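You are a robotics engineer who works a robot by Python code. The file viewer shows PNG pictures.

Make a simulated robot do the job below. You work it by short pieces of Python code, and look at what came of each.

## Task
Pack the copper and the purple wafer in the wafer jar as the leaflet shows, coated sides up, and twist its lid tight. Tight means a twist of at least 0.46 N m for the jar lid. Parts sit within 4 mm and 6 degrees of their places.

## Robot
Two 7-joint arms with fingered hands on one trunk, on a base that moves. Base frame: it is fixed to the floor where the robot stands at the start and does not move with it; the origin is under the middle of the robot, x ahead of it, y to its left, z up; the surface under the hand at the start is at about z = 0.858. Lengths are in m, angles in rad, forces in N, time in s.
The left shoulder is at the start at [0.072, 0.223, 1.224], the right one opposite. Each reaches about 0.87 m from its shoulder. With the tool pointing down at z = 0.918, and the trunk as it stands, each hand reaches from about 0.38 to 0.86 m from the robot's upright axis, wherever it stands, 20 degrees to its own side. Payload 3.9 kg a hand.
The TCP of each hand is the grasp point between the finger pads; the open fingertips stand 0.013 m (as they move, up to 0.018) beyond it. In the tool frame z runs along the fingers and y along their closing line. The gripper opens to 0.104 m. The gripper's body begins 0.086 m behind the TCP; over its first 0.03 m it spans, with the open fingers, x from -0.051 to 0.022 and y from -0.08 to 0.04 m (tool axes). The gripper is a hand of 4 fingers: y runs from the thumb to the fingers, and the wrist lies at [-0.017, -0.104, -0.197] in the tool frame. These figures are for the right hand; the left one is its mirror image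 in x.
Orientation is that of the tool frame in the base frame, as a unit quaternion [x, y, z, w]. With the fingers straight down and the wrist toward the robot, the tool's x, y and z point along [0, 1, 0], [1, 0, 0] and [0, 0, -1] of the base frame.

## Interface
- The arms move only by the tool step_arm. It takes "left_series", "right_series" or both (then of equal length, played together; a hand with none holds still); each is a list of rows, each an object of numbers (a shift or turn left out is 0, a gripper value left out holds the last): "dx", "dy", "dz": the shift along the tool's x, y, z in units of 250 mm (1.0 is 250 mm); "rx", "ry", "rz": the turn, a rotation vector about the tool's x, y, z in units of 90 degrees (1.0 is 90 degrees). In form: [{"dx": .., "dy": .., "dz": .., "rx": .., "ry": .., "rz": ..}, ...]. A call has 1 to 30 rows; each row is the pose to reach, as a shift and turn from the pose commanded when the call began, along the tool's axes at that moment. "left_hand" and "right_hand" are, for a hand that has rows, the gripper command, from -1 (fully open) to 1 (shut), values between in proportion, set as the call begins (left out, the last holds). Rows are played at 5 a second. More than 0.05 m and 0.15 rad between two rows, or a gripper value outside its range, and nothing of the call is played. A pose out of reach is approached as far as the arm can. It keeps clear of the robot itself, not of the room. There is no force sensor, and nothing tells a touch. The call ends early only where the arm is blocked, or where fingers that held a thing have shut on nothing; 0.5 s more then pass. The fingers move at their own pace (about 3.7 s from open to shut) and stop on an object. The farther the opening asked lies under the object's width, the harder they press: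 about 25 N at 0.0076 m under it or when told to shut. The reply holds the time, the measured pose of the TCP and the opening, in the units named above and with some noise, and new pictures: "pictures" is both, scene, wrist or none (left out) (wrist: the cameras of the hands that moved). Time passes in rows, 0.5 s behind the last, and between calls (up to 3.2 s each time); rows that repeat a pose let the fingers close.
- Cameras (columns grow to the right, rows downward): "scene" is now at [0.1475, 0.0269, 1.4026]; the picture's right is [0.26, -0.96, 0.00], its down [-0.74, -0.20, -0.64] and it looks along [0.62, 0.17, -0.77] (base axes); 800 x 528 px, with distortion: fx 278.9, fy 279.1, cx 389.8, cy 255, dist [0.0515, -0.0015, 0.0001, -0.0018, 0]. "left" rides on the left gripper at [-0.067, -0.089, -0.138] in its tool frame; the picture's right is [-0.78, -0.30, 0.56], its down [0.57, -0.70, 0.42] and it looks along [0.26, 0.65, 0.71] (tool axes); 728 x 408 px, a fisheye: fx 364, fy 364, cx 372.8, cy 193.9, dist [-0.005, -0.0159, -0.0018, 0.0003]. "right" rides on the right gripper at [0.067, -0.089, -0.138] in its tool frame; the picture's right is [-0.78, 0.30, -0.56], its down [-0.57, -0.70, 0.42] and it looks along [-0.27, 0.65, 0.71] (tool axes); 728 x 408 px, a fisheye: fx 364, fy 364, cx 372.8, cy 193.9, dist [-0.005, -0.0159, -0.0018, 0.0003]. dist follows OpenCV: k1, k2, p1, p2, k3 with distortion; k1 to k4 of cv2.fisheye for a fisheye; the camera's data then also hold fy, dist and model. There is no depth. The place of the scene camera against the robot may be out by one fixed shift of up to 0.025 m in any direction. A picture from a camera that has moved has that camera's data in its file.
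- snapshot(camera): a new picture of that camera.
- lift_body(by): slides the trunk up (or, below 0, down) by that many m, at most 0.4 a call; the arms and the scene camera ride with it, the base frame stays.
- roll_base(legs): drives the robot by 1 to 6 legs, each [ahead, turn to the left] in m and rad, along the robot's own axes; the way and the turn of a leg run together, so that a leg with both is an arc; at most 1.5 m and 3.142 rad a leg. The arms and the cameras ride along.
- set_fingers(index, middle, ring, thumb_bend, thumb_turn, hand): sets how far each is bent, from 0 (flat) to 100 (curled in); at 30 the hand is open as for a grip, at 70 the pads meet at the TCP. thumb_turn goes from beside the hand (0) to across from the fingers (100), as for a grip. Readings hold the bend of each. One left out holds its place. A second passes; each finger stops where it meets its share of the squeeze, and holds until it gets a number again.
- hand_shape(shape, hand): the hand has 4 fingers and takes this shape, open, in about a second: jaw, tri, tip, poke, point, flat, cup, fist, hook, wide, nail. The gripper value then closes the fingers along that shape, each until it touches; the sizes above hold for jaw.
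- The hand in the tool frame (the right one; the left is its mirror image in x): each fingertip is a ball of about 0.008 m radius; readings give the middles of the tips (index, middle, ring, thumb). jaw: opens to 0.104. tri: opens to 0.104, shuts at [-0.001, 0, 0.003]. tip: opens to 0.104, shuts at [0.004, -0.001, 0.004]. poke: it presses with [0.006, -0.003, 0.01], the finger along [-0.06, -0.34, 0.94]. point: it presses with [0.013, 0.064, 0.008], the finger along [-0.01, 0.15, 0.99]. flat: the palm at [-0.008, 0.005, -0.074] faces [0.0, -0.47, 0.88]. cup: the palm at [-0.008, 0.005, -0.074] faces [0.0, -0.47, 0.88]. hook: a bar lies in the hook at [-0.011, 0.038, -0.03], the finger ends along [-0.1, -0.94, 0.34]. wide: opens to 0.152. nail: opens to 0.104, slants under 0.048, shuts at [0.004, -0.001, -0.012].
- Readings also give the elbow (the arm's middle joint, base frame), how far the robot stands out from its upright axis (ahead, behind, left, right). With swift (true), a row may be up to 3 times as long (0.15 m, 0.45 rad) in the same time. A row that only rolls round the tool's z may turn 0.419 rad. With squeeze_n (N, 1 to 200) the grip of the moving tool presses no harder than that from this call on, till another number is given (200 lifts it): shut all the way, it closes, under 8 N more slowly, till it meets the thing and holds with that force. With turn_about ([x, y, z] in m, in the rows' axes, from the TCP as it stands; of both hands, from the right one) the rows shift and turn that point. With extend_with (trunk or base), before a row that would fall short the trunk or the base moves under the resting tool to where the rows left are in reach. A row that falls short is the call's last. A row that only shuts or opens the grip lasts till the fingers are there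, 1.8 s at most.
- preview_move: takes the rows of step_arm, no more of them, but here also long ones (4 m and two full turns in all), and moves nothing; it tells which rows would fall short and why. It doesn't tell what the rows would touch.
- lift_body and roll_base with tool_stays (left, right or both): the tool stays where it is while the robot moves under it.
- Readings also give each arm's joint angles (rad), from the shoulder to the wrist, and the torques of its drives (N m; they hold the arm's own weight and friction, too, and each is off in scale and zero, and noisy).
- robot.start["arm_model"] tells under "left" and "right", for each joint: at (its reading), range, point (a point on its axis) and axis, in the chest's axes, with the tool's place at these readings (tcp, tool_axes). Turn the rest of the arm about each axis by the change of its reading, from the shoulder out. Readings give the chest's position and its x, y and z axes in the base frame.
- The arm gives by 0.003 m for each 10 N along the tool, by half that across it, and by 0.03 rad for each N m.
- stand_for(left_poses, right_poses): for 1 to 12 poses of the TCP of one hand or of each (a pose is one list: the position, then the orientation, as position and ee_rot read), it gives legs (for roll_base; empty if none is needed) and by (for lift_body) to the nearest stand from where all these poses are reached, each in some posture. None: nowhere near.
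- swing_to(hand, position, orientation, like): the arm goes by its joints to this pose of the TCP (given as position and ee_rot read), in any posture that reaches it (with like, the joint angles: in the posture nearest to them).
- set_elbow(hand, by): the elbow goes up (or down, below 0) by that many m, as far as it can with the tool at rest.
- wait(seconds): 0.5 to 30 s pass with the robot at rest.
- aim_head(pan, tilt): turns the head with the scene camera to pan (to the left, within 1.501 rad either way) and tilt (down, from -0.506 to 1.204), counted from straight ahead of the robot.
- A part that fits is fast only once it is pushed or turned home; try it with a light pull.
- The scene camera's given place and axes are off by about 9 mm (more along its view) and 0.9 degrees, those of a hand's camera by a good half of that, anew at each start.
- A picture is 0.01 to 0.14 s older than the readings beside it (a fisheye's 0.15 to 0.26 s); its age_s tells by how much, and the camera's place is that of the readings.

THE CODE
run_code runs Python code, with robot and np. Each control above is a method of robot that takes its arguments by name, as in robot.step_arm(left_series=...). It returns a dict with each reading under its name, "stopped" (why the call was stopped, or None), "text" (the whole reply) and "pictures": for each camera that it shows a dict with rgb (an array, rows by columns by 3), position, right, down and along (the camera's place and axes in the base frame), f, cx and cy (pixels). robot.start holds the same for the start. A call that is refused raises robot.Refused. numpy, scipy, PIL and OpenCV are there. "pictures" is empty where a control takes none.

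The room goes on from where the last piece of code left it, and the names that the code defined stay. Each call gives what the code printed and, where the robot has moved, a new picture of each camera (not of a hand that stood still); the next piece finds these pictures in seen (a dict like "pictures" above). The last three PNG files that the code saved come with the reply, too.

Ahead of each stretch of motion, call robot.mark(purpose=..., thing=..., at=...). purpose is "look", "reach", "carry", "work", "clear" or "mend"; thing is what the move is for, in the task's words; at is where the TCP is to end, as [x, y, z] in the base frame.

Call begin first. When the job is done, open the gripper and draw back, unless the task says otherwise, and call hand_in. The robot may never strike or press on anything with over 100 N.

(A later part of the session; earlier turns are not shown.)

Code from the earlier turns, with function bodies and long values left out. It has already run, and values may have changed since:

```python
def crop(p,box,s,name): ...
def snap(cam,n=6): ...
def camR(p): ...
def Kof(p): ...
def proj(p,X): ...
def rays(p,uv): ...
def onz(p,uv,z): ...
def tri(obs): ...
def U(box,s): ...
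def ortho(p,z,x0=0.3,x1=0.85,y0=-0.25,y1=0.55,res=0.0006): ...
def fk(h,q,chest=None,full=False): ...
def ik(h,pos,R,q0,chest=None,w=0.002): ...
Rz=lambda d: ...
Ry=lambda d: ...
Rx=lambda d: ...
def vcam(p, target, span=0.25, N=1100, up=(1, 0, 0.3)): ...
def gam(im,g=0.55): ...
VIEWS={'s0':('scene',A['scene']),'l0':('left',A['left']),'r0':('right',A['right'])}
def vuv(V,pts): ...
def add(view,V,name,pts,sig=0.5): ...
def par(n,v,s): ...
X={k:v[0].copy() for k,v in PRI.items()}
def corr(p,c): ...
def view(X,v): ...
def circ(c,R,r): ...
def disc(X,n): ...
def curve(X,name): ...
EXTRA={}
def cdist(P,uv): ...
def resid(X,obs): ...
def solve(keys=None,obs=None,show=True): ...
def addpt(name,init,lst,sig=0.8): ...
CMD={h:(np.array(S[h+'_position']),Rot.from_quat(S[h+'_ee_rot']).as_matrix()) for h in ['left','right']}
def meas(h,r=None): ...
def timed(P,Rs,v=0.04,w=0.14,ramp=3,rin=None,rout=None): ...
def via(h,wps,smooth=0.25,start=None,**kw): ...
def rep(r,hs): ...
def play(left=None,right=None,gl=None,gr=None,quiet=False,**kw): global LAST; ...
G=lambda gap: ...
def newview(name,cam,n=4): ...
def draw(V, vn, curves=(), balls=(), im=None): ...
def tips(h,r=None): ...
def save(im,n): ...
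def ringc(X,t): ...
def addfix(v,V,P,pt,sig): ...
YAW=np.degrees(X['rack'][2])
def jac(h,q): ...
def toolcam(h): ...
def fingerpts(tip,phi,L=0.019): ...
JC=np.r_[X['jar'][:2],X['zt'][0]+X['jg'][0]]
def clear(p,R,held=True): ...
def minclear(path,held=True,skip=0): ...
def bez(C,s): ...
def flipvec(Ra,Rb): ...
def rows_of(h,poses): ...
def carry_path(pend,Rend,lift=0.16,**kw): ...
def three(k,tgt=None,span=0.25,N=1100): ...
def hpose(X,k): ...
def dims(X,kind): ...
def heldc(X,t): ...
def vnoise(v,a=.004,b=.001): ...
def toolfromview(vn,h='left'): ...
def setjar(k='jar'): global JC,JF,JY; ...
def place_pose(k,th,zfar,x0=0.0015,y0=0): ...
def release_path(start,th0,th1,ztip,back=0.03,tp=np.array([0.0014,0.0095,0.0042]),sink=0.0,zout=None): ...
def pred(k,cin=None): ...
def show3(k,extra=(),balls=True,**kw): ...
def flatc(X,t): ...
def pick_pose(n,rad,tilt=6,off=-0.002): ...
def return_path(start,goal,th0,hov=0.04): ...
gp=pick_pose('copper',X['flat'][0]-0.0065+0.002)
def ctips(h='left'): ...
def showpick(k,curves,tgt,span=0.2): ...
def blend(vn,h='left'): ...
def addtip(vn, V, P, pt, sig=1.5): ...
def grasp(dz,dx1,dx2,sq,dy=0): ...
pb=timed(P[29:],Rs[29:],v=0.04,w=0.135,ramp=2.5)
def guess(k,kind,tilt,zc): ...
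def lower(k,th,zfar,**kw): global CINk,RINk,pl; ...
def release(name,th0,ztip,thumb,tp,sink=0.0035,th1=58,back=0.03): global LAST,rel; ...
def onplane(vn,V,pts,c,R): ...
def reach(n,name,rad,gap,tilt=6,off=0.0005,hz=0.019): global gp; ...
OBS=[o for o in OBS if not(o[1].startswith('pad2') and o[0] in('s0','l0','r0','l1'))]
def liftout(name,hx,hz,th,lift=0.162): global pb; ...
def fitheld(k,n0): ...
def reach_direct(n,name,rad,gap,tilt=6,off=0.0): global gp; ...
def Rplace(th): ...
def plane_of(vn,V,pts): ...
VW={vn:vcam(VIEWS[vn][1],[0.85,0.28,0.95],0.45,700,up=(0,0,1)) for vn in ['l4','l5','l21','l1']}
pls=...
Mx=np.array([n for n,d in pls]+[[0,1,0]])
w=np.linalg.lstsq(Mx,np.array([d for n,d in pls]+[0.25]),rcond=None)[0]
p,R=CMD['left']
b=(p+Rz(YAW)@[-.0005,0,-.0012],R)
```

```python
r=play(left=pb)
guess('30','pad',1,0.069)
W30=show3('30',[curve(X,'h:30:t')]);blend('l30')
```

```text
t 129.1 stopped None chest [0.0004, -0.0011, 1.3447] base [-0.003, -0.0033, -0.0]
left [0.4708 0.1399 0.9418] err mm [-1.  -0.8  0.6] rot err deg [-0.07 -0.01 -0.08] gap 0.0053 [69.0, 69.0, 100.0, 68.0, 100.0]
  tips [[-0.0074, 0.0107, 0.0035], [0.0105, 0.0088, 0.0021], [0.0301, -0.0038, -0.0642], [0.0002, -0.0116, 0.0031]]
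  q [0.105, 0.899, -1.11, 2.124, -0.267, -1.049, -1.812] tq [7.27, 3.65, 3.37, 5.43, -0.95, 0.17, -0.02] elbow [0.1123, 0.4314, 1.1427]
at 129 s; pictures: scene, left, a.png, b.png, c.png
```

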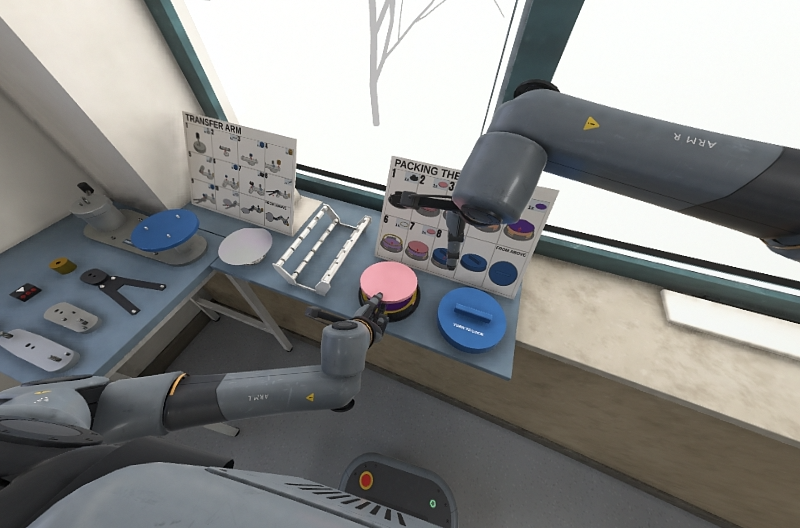

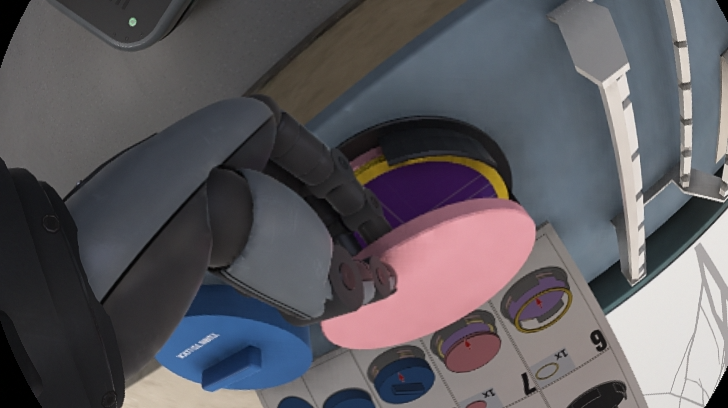

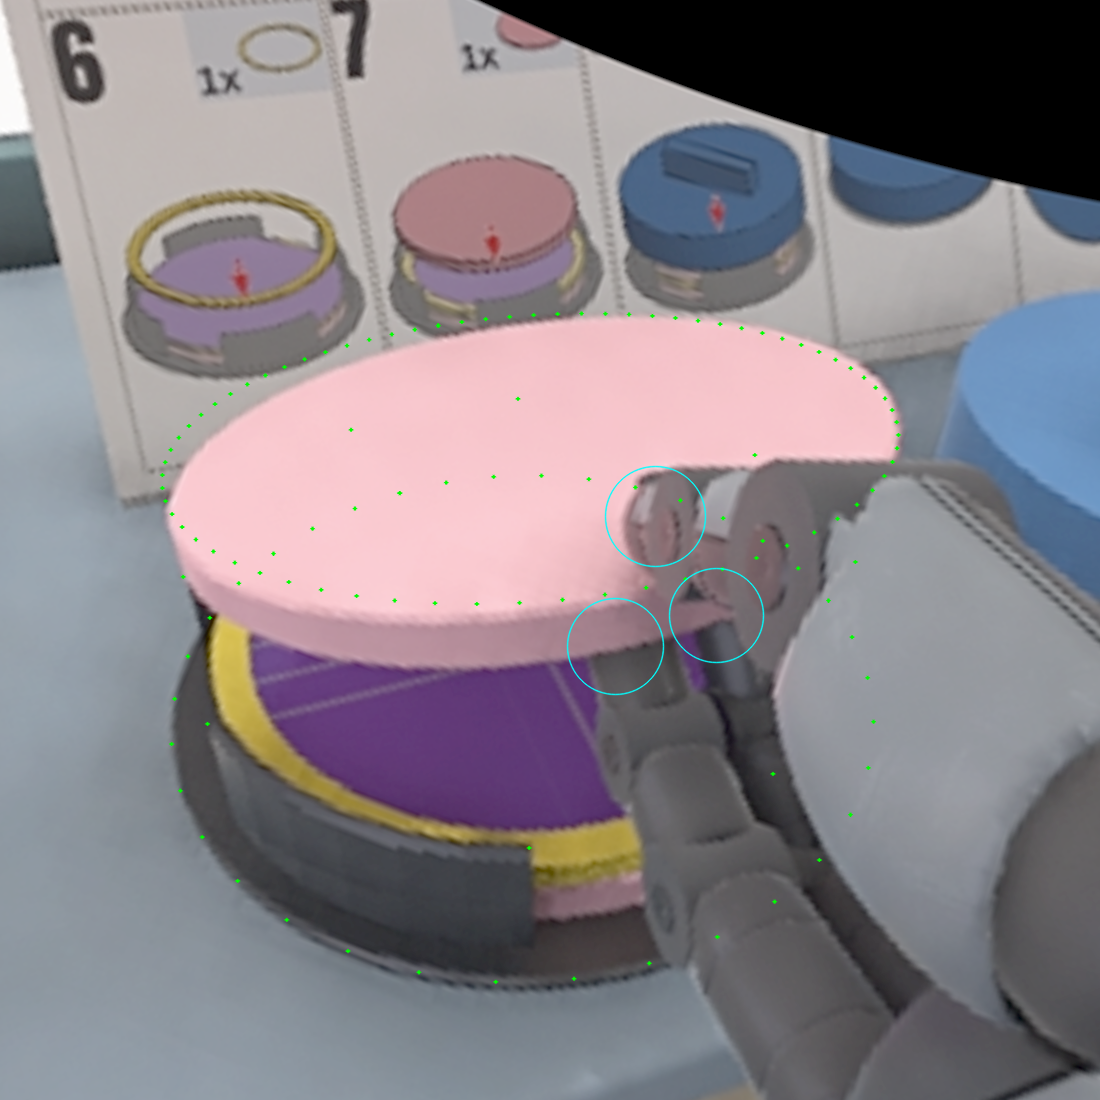

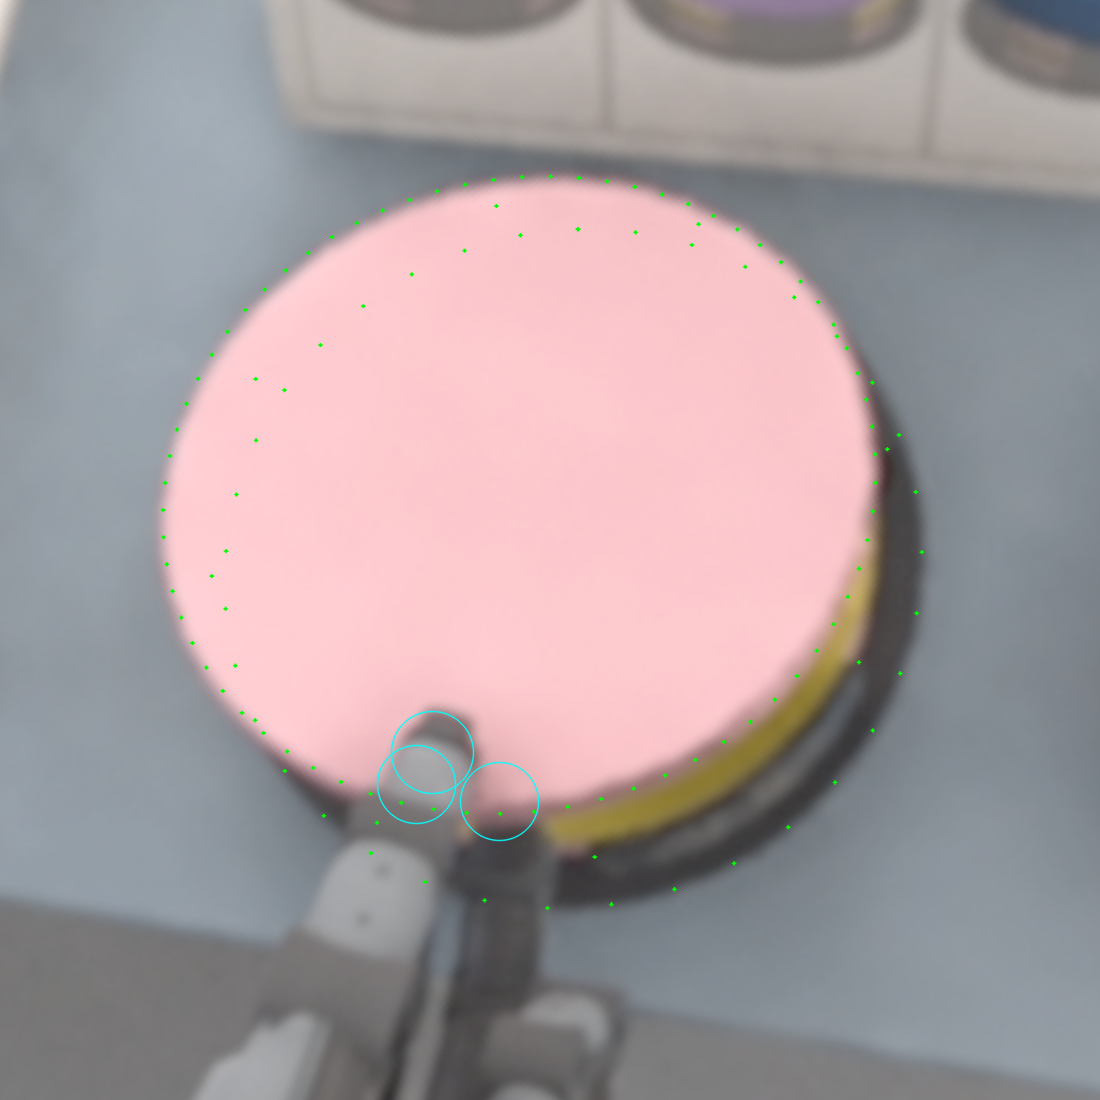

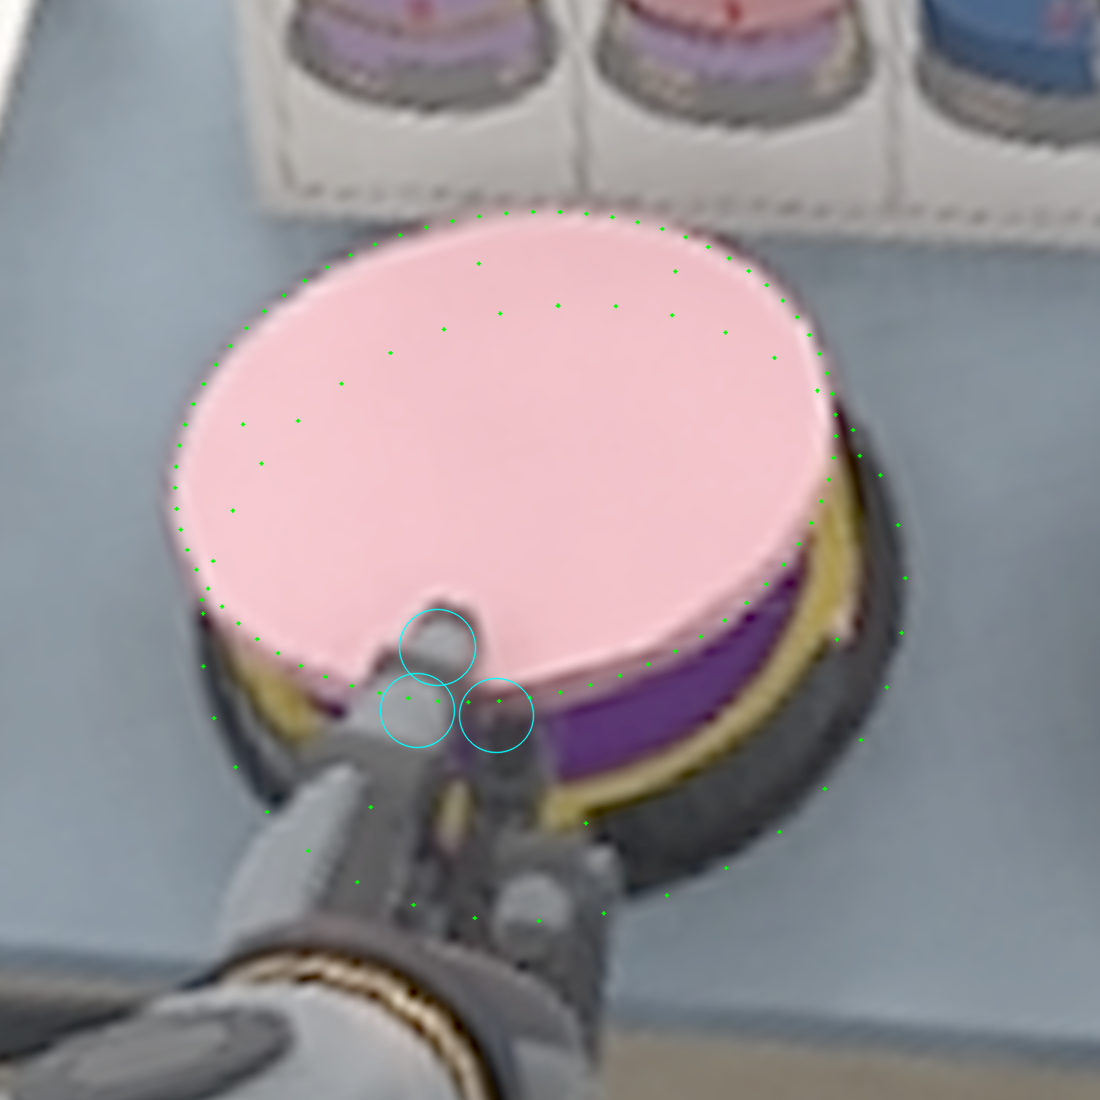

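```python
n0=len(OBS);V=W30['l']
add('l30',V,'h:30:t',[(167,510),(205,443),(290,386),(400,346),(520,323),(650,316),(780,332),(860,367),(901,425),(225,578),(320,606),(440,617),(560,609)])
add('l30',V,'h:30:b',[(260,636),(340,658),(440,667),(540,663)])
add('l30',V,'jar:b0',[(225,868),(300,931),(400,972),(520,990),(640,975)],.8)
add('l30',V,'jar:it',[(262,769),(320,802),(500,845)],.7);add('l30',V,'jar:it:3',[(532,846)]);add('l30',V,'jar:bf',[(187,655),(173,725)],.8)
V=W30['r']
add('r30',V,'h:30:t',[(160,520),(192,392),(272,284),(390,208),(550,176),(680,200),(790,272),(858,368)],.7)
add('r30',V,'jar:b0',[(570,908),(700,879),(828,787),(905,660)],.7);add('r30',V,'jar:bf',[(923,540),(903,440)],.7)
V=W30['s']
add('s30',V,'h:30:t',[(166,490),(208,372),(300,285),(420,230),(560,208),(680,228),(780,288),(832,390)],.6)
add('s30',V,'h:30:b',[(760,606),(660,673),(570,703)],.6)
add('s30',V,'jar:b0',[(690,880),(800,802),(878,700)],.6);add('s30',V,'jar:bf',[(905,580),(888,490)],.6)
fitheld('30',n0)
ROLL=1.0
for th in [13,14,15]: pl=place_pose('30',th,0.0192)
```

```text
h30 [ 0.5395  0.1318  0.929   0.1922 -0.0493] +- [0.0005 0.0003 0.0006 0.0031 0.0039]
v_l30 [-0.0017  0.0017 -0.0025  0.0012  0.0007 -0.    ] +- [0.0022 0.0021 0.0028 0.0005 0.0005 0.0006]
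v_r30 [-0.0003  0.     -0.0003 -0.0005  0.0004  0.0007] +- [0.0017 0.0016 0.0019 0.0007 0.0007 0.0009]
v_s30 [-0.001   0.     -0.     -0.      0.0003  0.    ] +- [0.0008 0.0008 0.001  0.0005 0.0005 0.0005]
rms 0.5730884100215273
in jar [-0.0037 -0.0003  0.0657] tilt [11.0136 -2.8242]
[-1.1297 -1.2501  1.0502] in tool [-0.0013 -0.      0.0705]
tips in disc [[-0.067   0.0068 -0.0105]
 [-0.0684 -0.0112 -0.0095]
 [-0.1348 -0.0312  0.002 ]
 [-0.0675 -0.0019  0.0114]]
cin [ 0.0003 -0.001   0.0694] disc normal [0.2249 0.0323 0.9738] tip centre in jar [-0.0658 -0.0014  0.0452]
cin [ 0.0003 -0.001   0.0694] disc normal [0.2419 0.0324 0.9698] tip centre in jar [-0.0657 -0.0014  0.0476]
cin [ 0.0003 -0.001   0.0694] disc normal [0.2587 0.0324 0.9654] tip centre in jar [-0.0656 -0.0014  0.05  ]
at 129 s; pictures: none, as the robot has not moved
```

```python
cv_=lower('30',12.9,0.0192,x0=0.0026,y0=0.0)
W31=show3('31',[cv_],tgt=JC+[-.012,0,.02],span=0.23)
```

```text
cin [ 0.0003 -0.001   0.0694] disc normal [0.2232 0.0323 0.9742] tip centre in jar [-0.0647 -0.0014  0.045 ]
t 130.3 stopped None chest [0.0006, -0.0009, 1.3447] base [-0.003, -0.0033, -0.0]
left [0.4765 0.1398 0.9195] err mm [-2.  -0.1  1.2] rot err deg [-0.07  0.29 -0.03] gap 0.0053 [69.0, 70.0, 100.0, 68.0, 100.0]
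  tips [[-0.0074, 0.0107, 0.0035], [0.0105, 0.0088, 0.0021], [0.0301, -0.0038, -0.0642], [0.0002, -0.0116, 0.0031]]
  q [0.138, 0.864, -1.127, 2.053, -0.225, -1.044, -1.831] tq [7.69, 3.53, 3.31, 5.22, -1.0, 0.22, 0.04] elbow [0.1195, 0.4262, 1.1399]
at 130 s; pictures: scene, left, a.png, b.png, c.png
```

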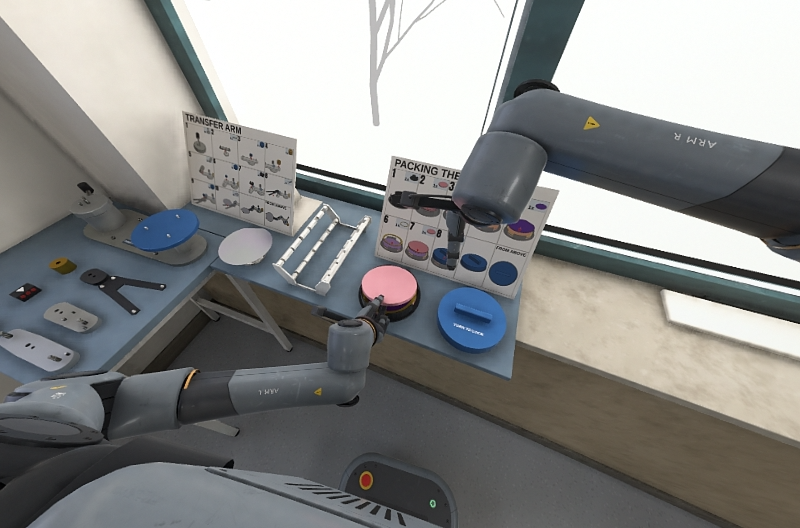

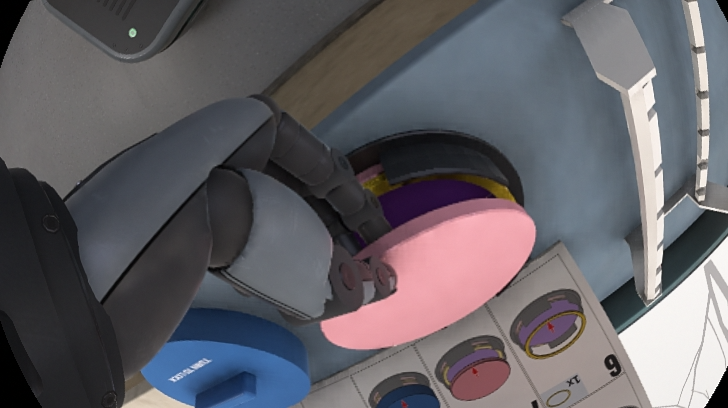

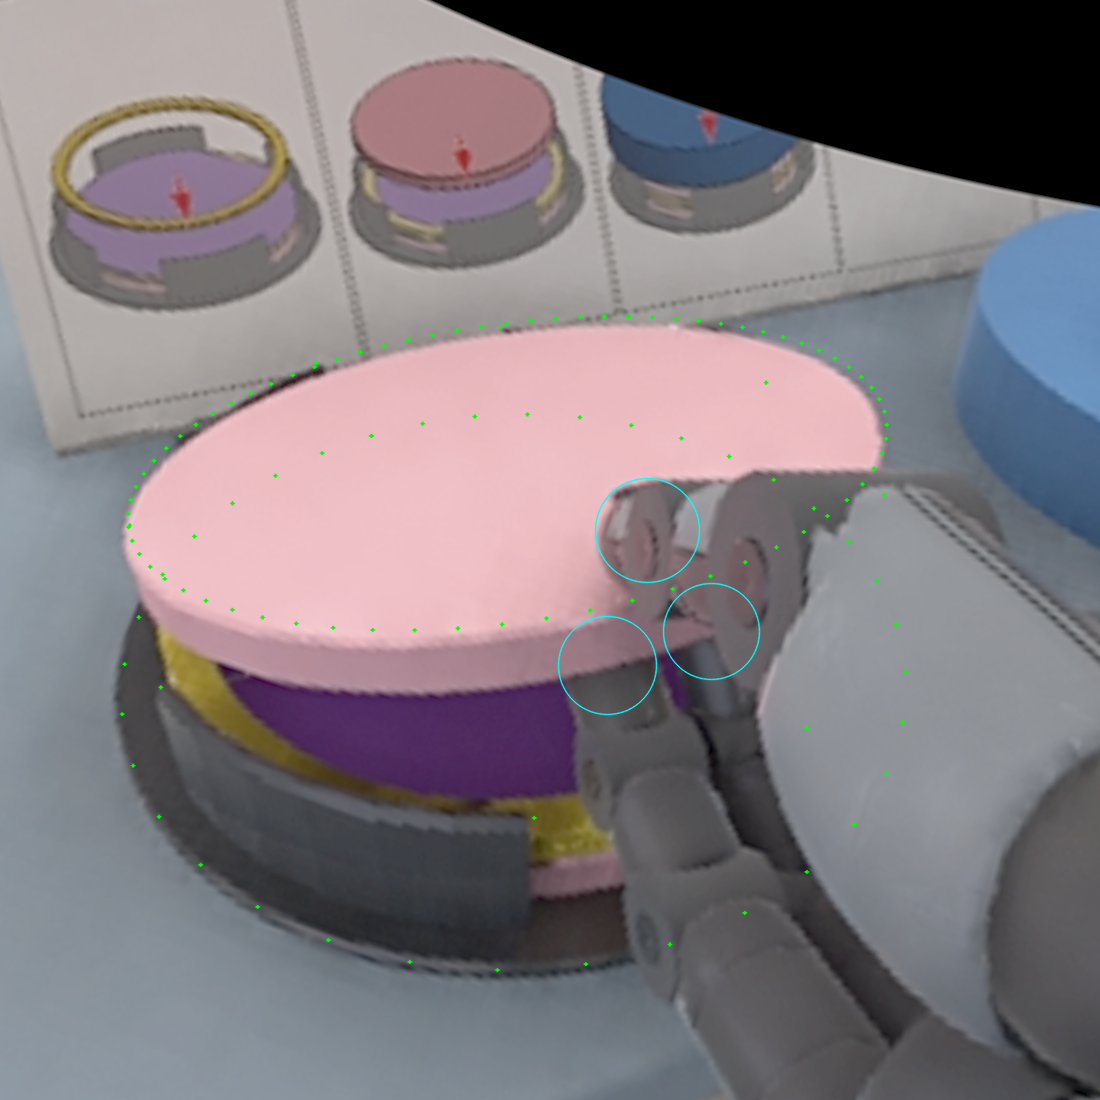

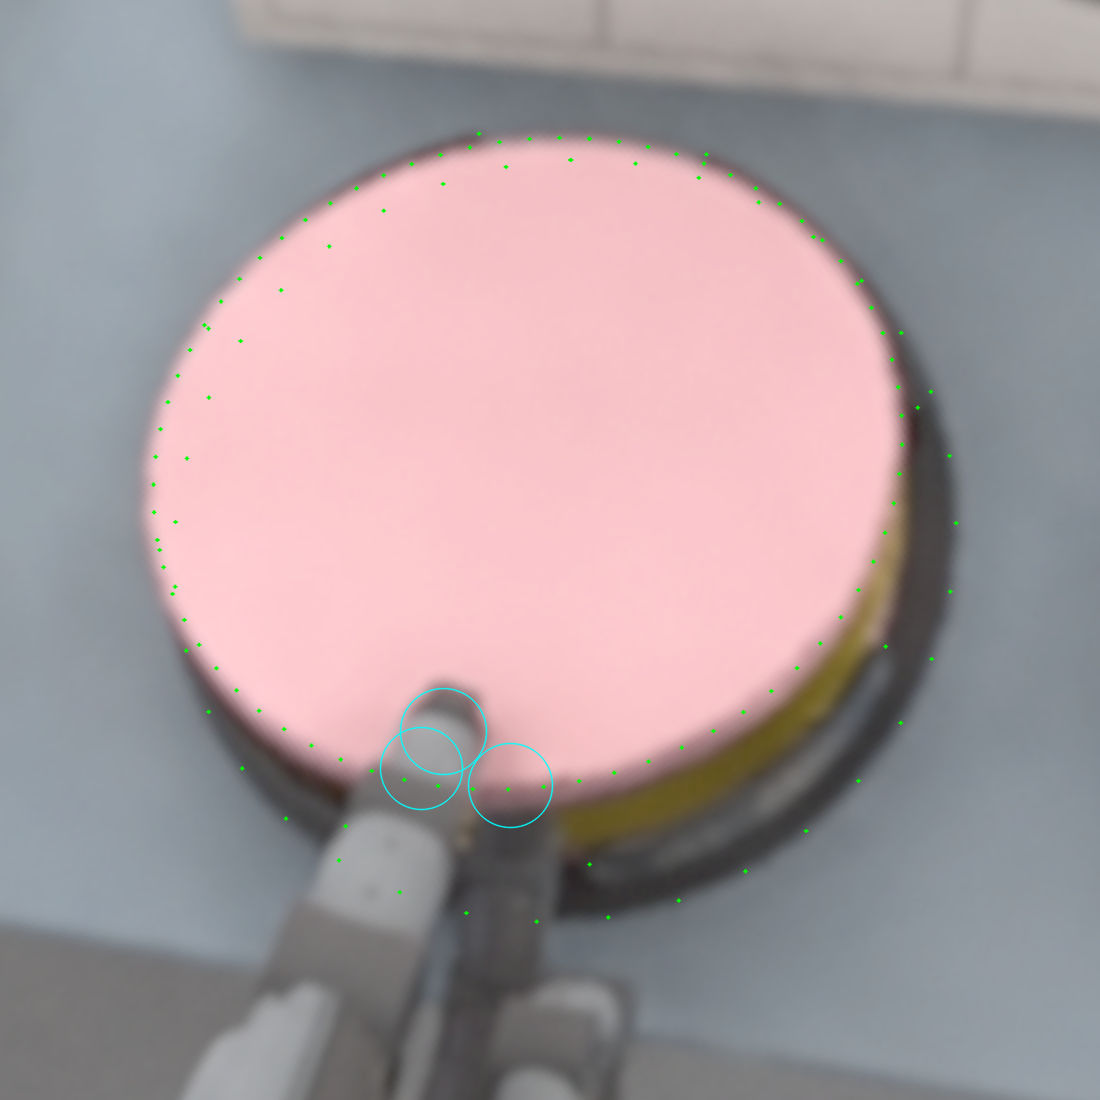

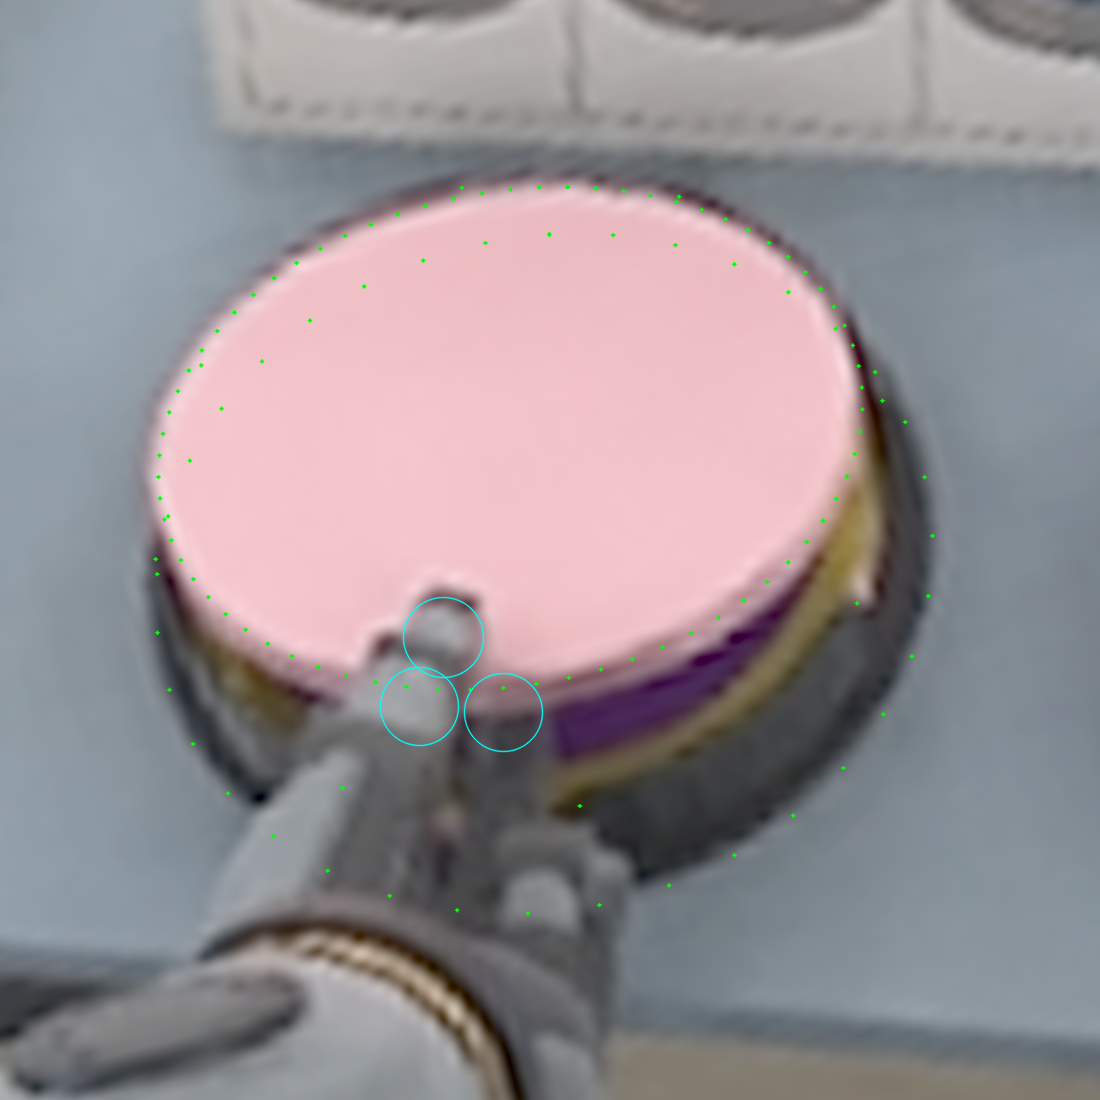

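```python
r=release('pink pad',12.9,0.030,46,[0.0016,0.0095,0.003],sink=0.005,back=0.019)
ROLL=0.0
W32=show3('32',[circ(JC+[0,0,.028],np.eye(3),.075)],tgt=JC+[-.012,0,.02],span=0.23)
```

```text
t 131.7 stopped None chest [0.0006, -0.0008, 1.3447] base [-0.003, -0.0033, -0.0]
left [0.4765 0.14   0.9197] err mm [-2.   0.1  1.4] rot err deg [-0.02  0.34 -0.09] gap 0.0376 [69.0, 69.0, 100.0, 51.0, 100.0]
  tips [[-0.0076, 0.0108, 0.0027], [0.0105, 0.0088, 0.0021], [0.0301, -0.0038, -0.0642], [0.0053, -0.0409, 0.002]]
  q [0.138, 0.864, -1.127, 2.053, -0.223, -1.044, -1.831] tq [8.13, 2.97, 3.23, 5.12, -1.0, 0.18, -0.01] elbow [0.1195, 0.4262, 1.1399]
t 135.1 stopped None chest [0.0006, -0.0009, 1.3443] base [-0.003, -0.0033, -0.0]
left [0.4595 0.1417 0.8966] err mm [-1.9 -0.5  0.8] rot err deg [-0.08  0.09 -0.13] gap 0.0368 [69.0, 69.0, 100.0, 51.0, 100.0]
  tips [[-0.0076, 0.0108, 0.0027], [0.0105, 0.0088, 0.0021], [0.0301, -0.0038, -0.0642], [0.0045, -0.0398, 0.0019]]
  q [0.469, 0.766, -0.991, 1.974, 0.869, -1.585, -2.162] tq [13.12, 3.17, 4.48, 4.13, -0.68, 0.01, 0.11] elbow [0.2152, 0.3933, 1.1569]
at 135 s; pictures: scene, left, a.png, b.png, c.png
```

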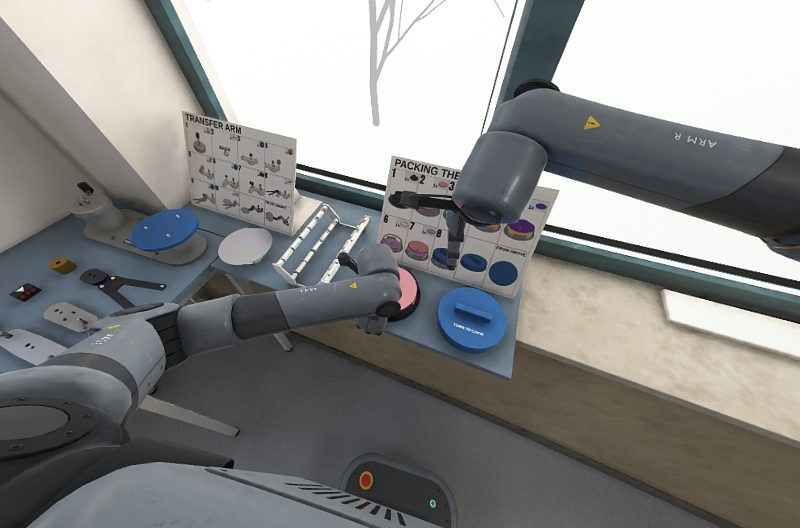

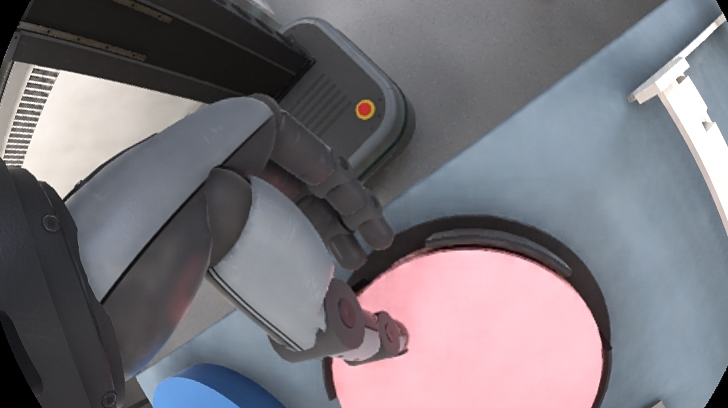

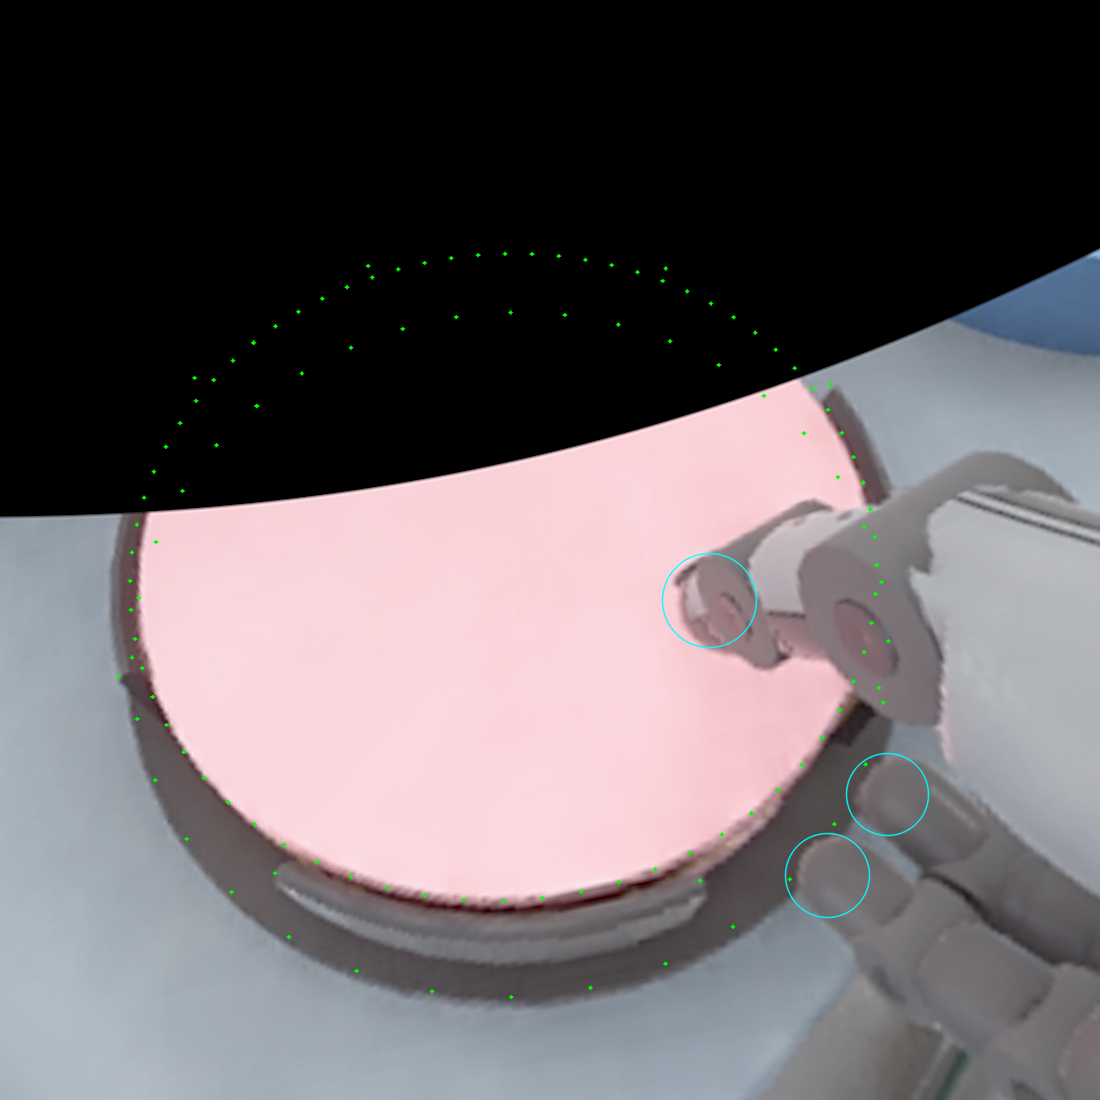

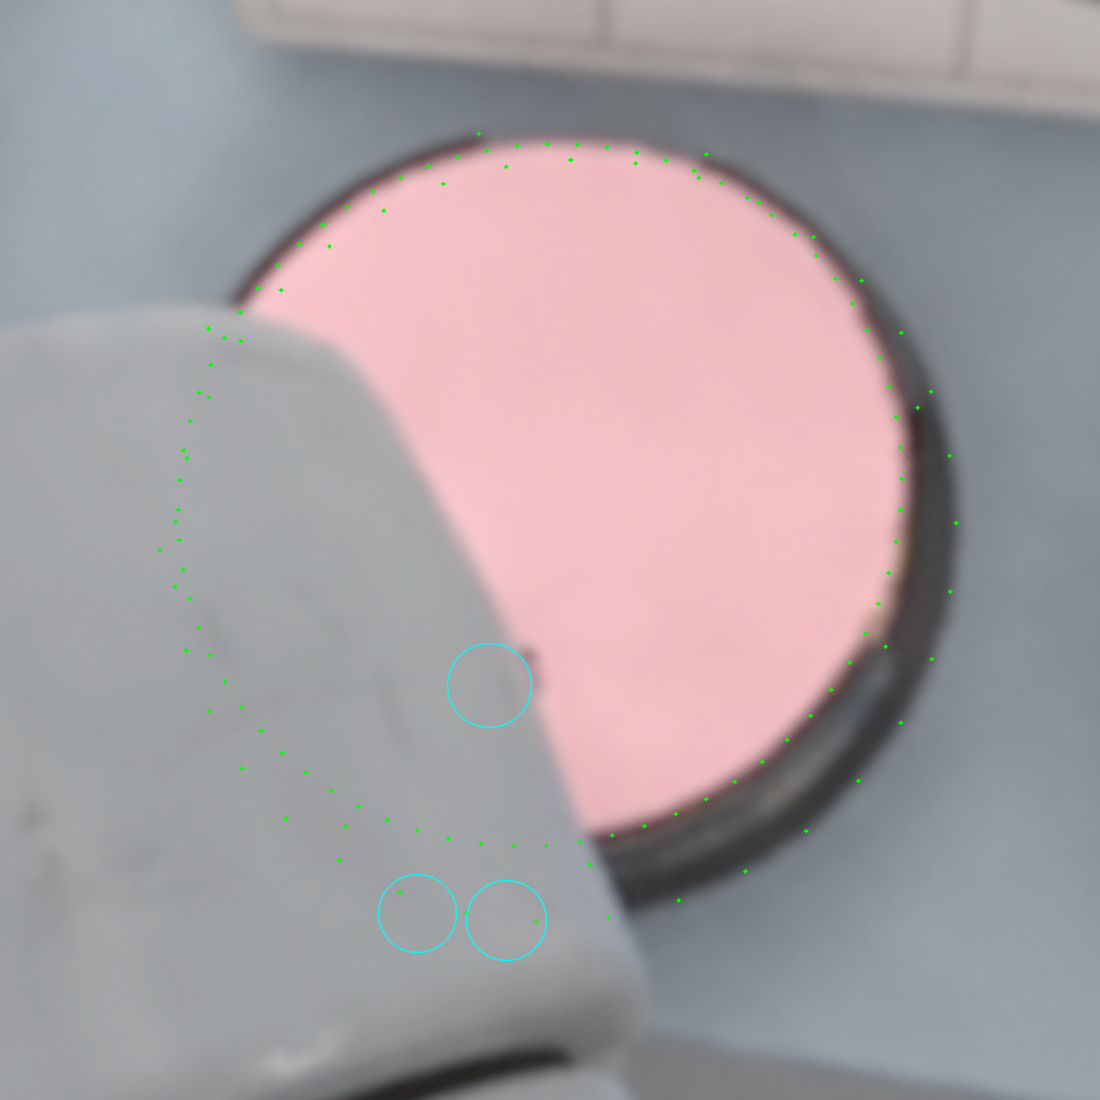

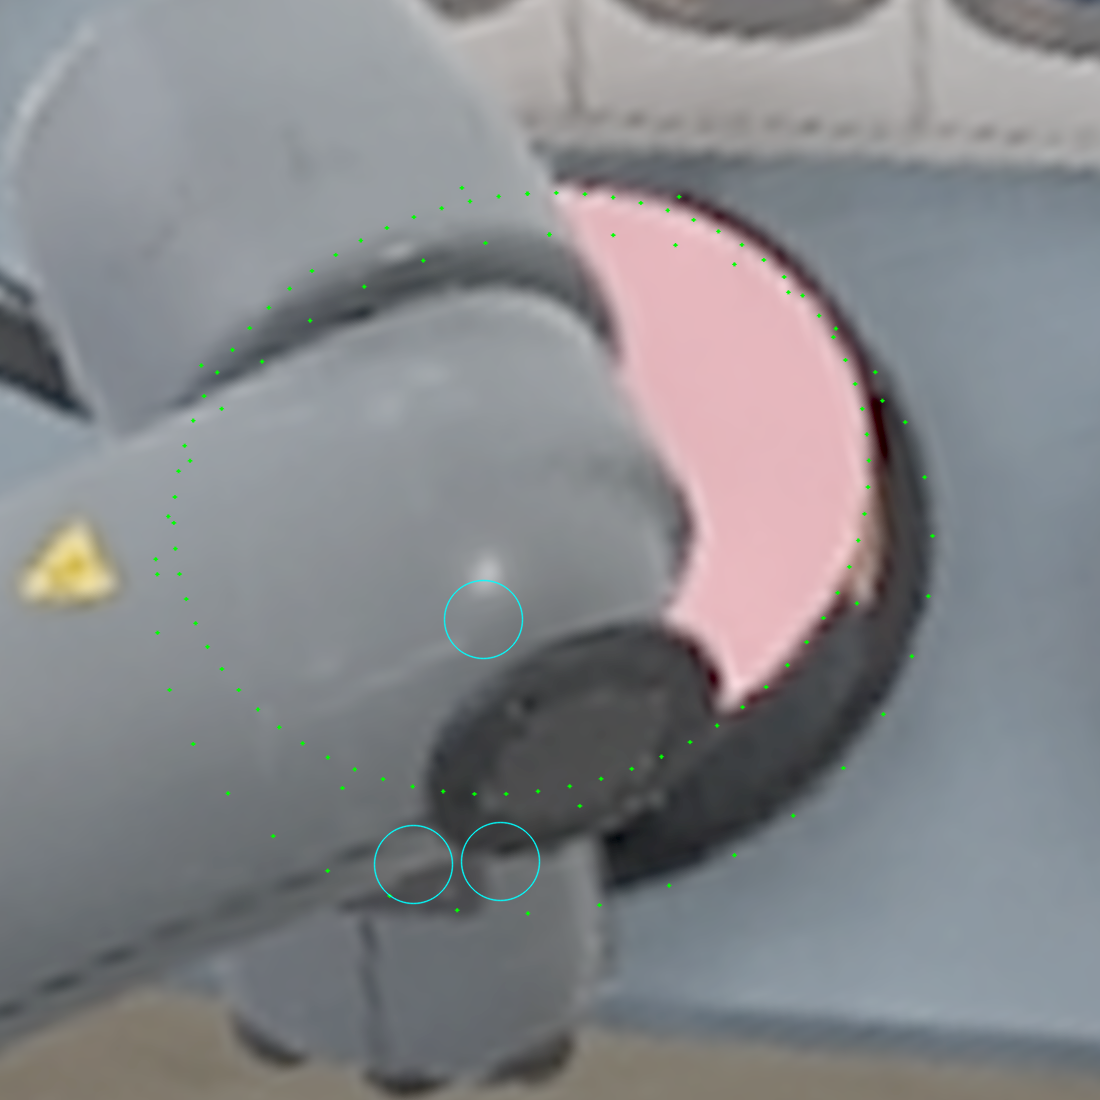

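```python
LT=[0.515,-0.09,0.89]
VL={vn:vcam(VIEWS[vn][1],LT,0.22,1000,up=(0,0,1) if vn[0]=='l' else (1,0,.3)) for vn in ['l30','r30','s0']}
for vn,n in zip(VL,'abc'): save(gam(VL[vn]['rgb'],.8),n)
```

```text
at 135 s; pictures: a.png, b.png, c.png
```

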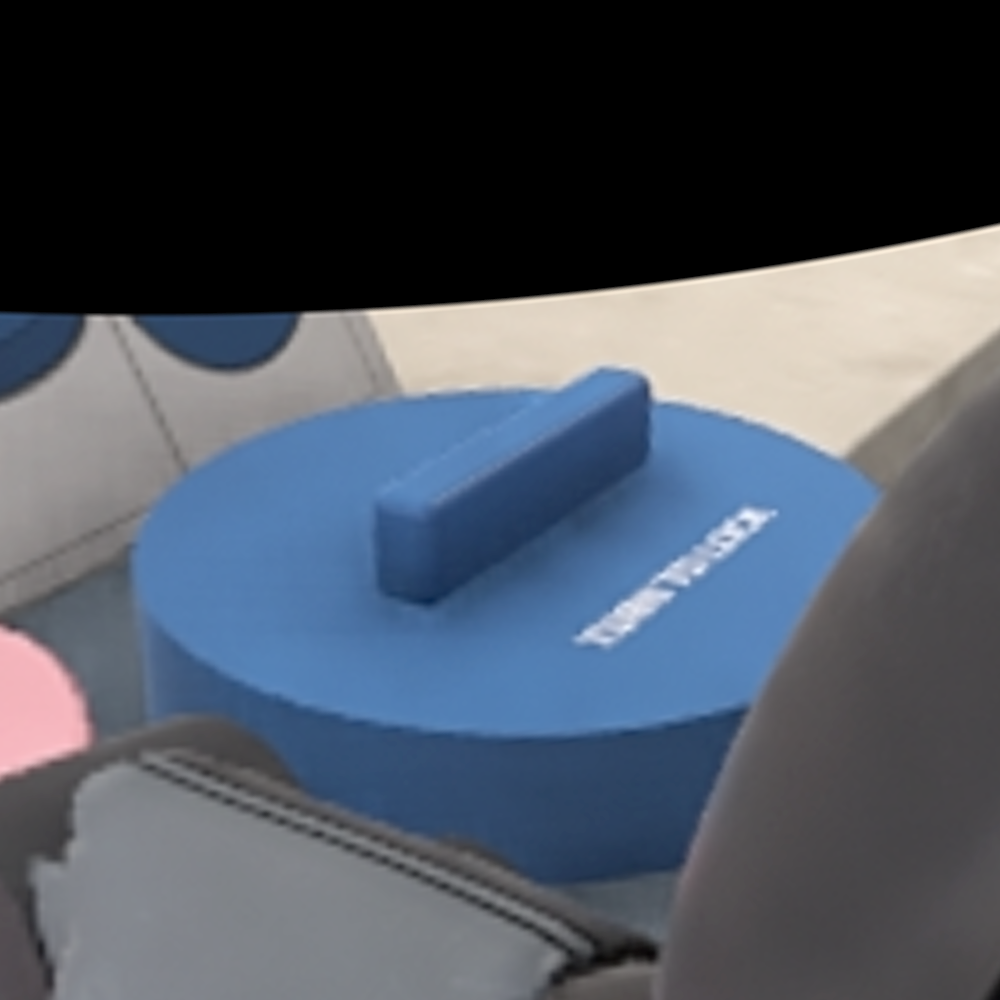

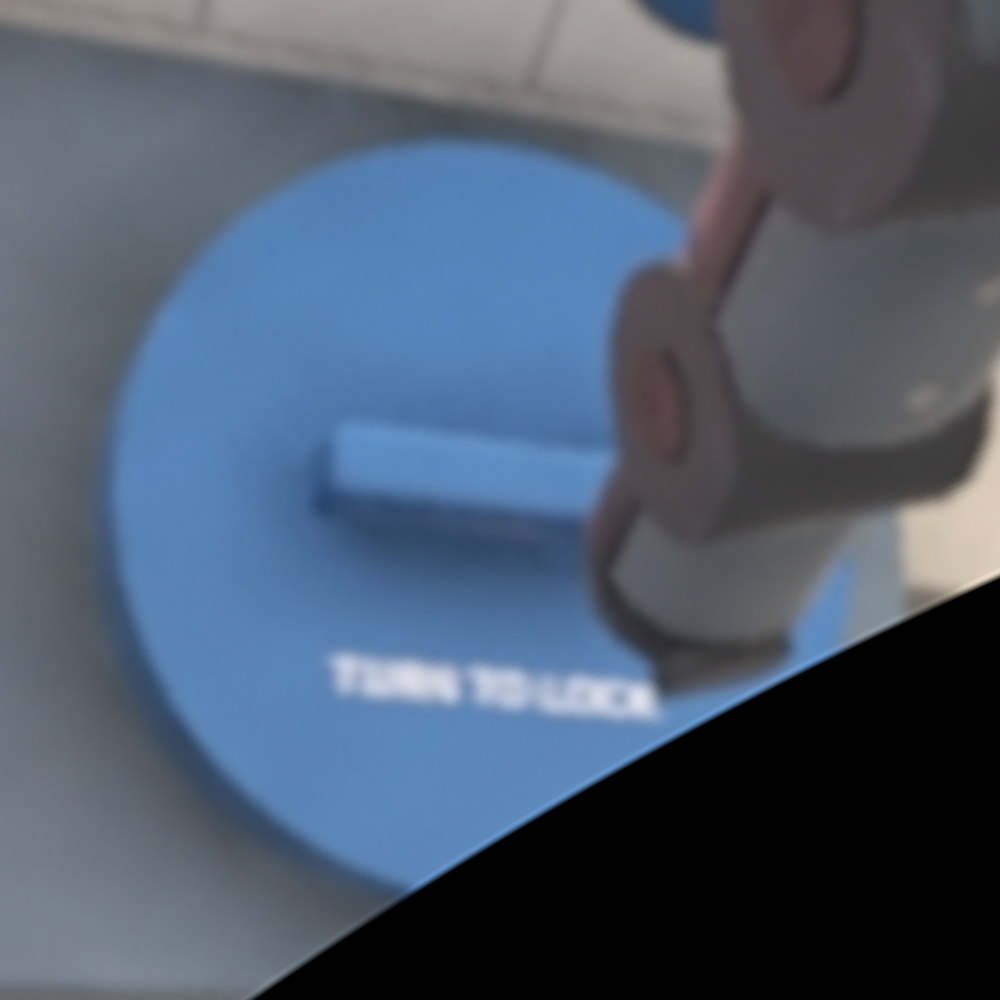

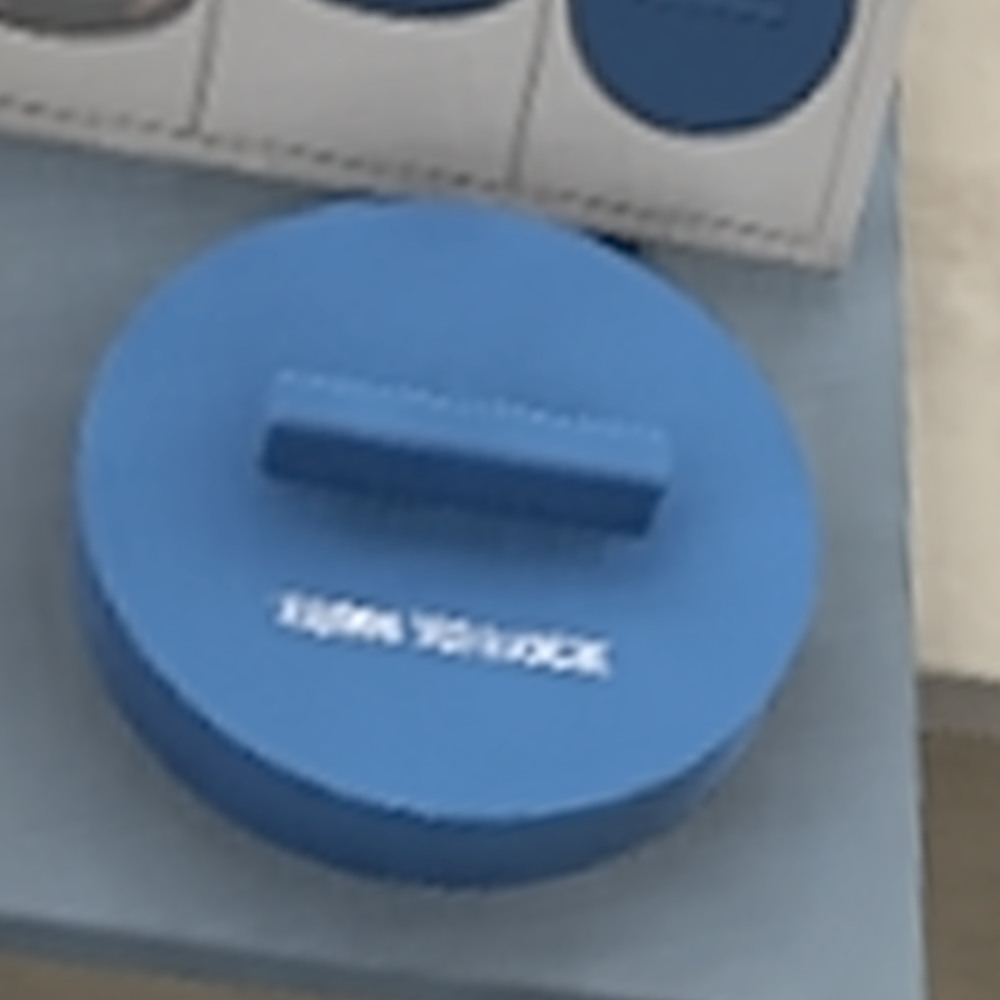

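```python
par('lg',[0.084,0.032,0.043,0.0075,0.02],[.004,.006,.005,.003,.005])  # R, height, half length, half width, bar height
def lidpose(X,k):
    d=X['lid'+k];return d[:3],Ry(np.degrees(d[4]))@Rx(np.degrees(d[5]))@Rz(np.degrees(d[3]))
def lidc(X,t):
    c,R=lidpose(X,t[1]);r,h,l,w,b=X['lg']   # c: middle of the skirt's lower rim
    if t[2]=='t': return circ(c+R[:,2]*h,R,r)
    if t[2]=='b': return circ(c,R,r)
    x={'f':-w,'k':w}[t[2][0]];z=h+{'t':b,'b':0}[t[2][1]]
    ys=np.linspace(-l,l,15) if len(t[2])==2 else [{'l':l,'r':-l}[t[2][2]]]
    return np.array([c+R@[x,y,z] for y in ys])
EXTRA['lid']=lidc
par('lid0',[0.515,-0.085,X['zt'][0],-0.09,0,0],[.02,.02,.001,.2,.001,.001])
n0=len(OBS);V=VL['l30']
add('l30',V,'lid:0:t',[(132,560),(175,487),(280,425),(400,395),(500,388),(720,412),(830,456),(170,640),(280,704),(420,734),(560,738),(700,718)])
add('l30',V,'lid:0:b',[(570,884),(660,872)]);add('l30',V,'lid:0:fb',[(460,590),(630,472)]);add('l30',V,'lid:0:ft',[(460,495),(620,394)],.8);add('l30',V,'lid:0:kt',[(420,468),(580,376)],.8)
add('l30',V,'lid:0:fbl',[(432,608)],.8);add('l30',V,'lid:0:kbl',[(378,592)],.8);add('l30',V,'lid:0:fbr',[(650,458)],.8)
V=VL['r30']
add('r30',V,'lid:0:t',[(120,410),(170,290),(270,190),(380,146),(480,140),(600,175),(680,225),(165,690),(260,810),(360,872)],.7)
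add('r30',V,'lid:0:kt',[(370,420),(590,451)],.8);add('r30',V,'lid:0:ft',[(370,494),(570,520)],.8)
V=VL['s0']
add('s0',V,'lid:0:t',[(78,450),(130,315),(240,228),(380,197),(520,214),(680,290),(780,400),(822,530),(780,690),(660,788),(500,822),(330,792),(180,690)])
add('s0',V,'lid:0:b',[(170,762),(300,855),(460,889),(620,858)]);add('s0',V,'lid:0:fb',[(290,480),(620,533)]);add('s0',V,'lid:0:ft',[(300,424),(640,481)],.8);add('s0',V,'lid:0:kt',[(310,373),(640,426)],.8)
add('s0',V,'lid:0:fbl',[(260,475)],.7);add('s0',V,'lid:0:fbr',[(648,538)],.7);add('s0',V,'lid:0:ftr',[(670,486)],.8)
solve(keys=['lg','lid0'],obs=OBS[n0:],show=2)
```

```text
lg [0.0845 0.032  0.0434 0.0066 0.0225] +- [0.0002 0.0005 0.0006 0.0003 0.0005]
lid0 [ 0.5136 -0.0914  0.8585 -0.1222 -0.0003 -0.0008] +- [0.0003 0.0004 0.0005 0.009  0.001  0.0011]
rms 1.2405519223383823
  bad s0 lid:0:fb [1.2 0.9]
at 135 s; pictures: none, as the robot has not moved
```

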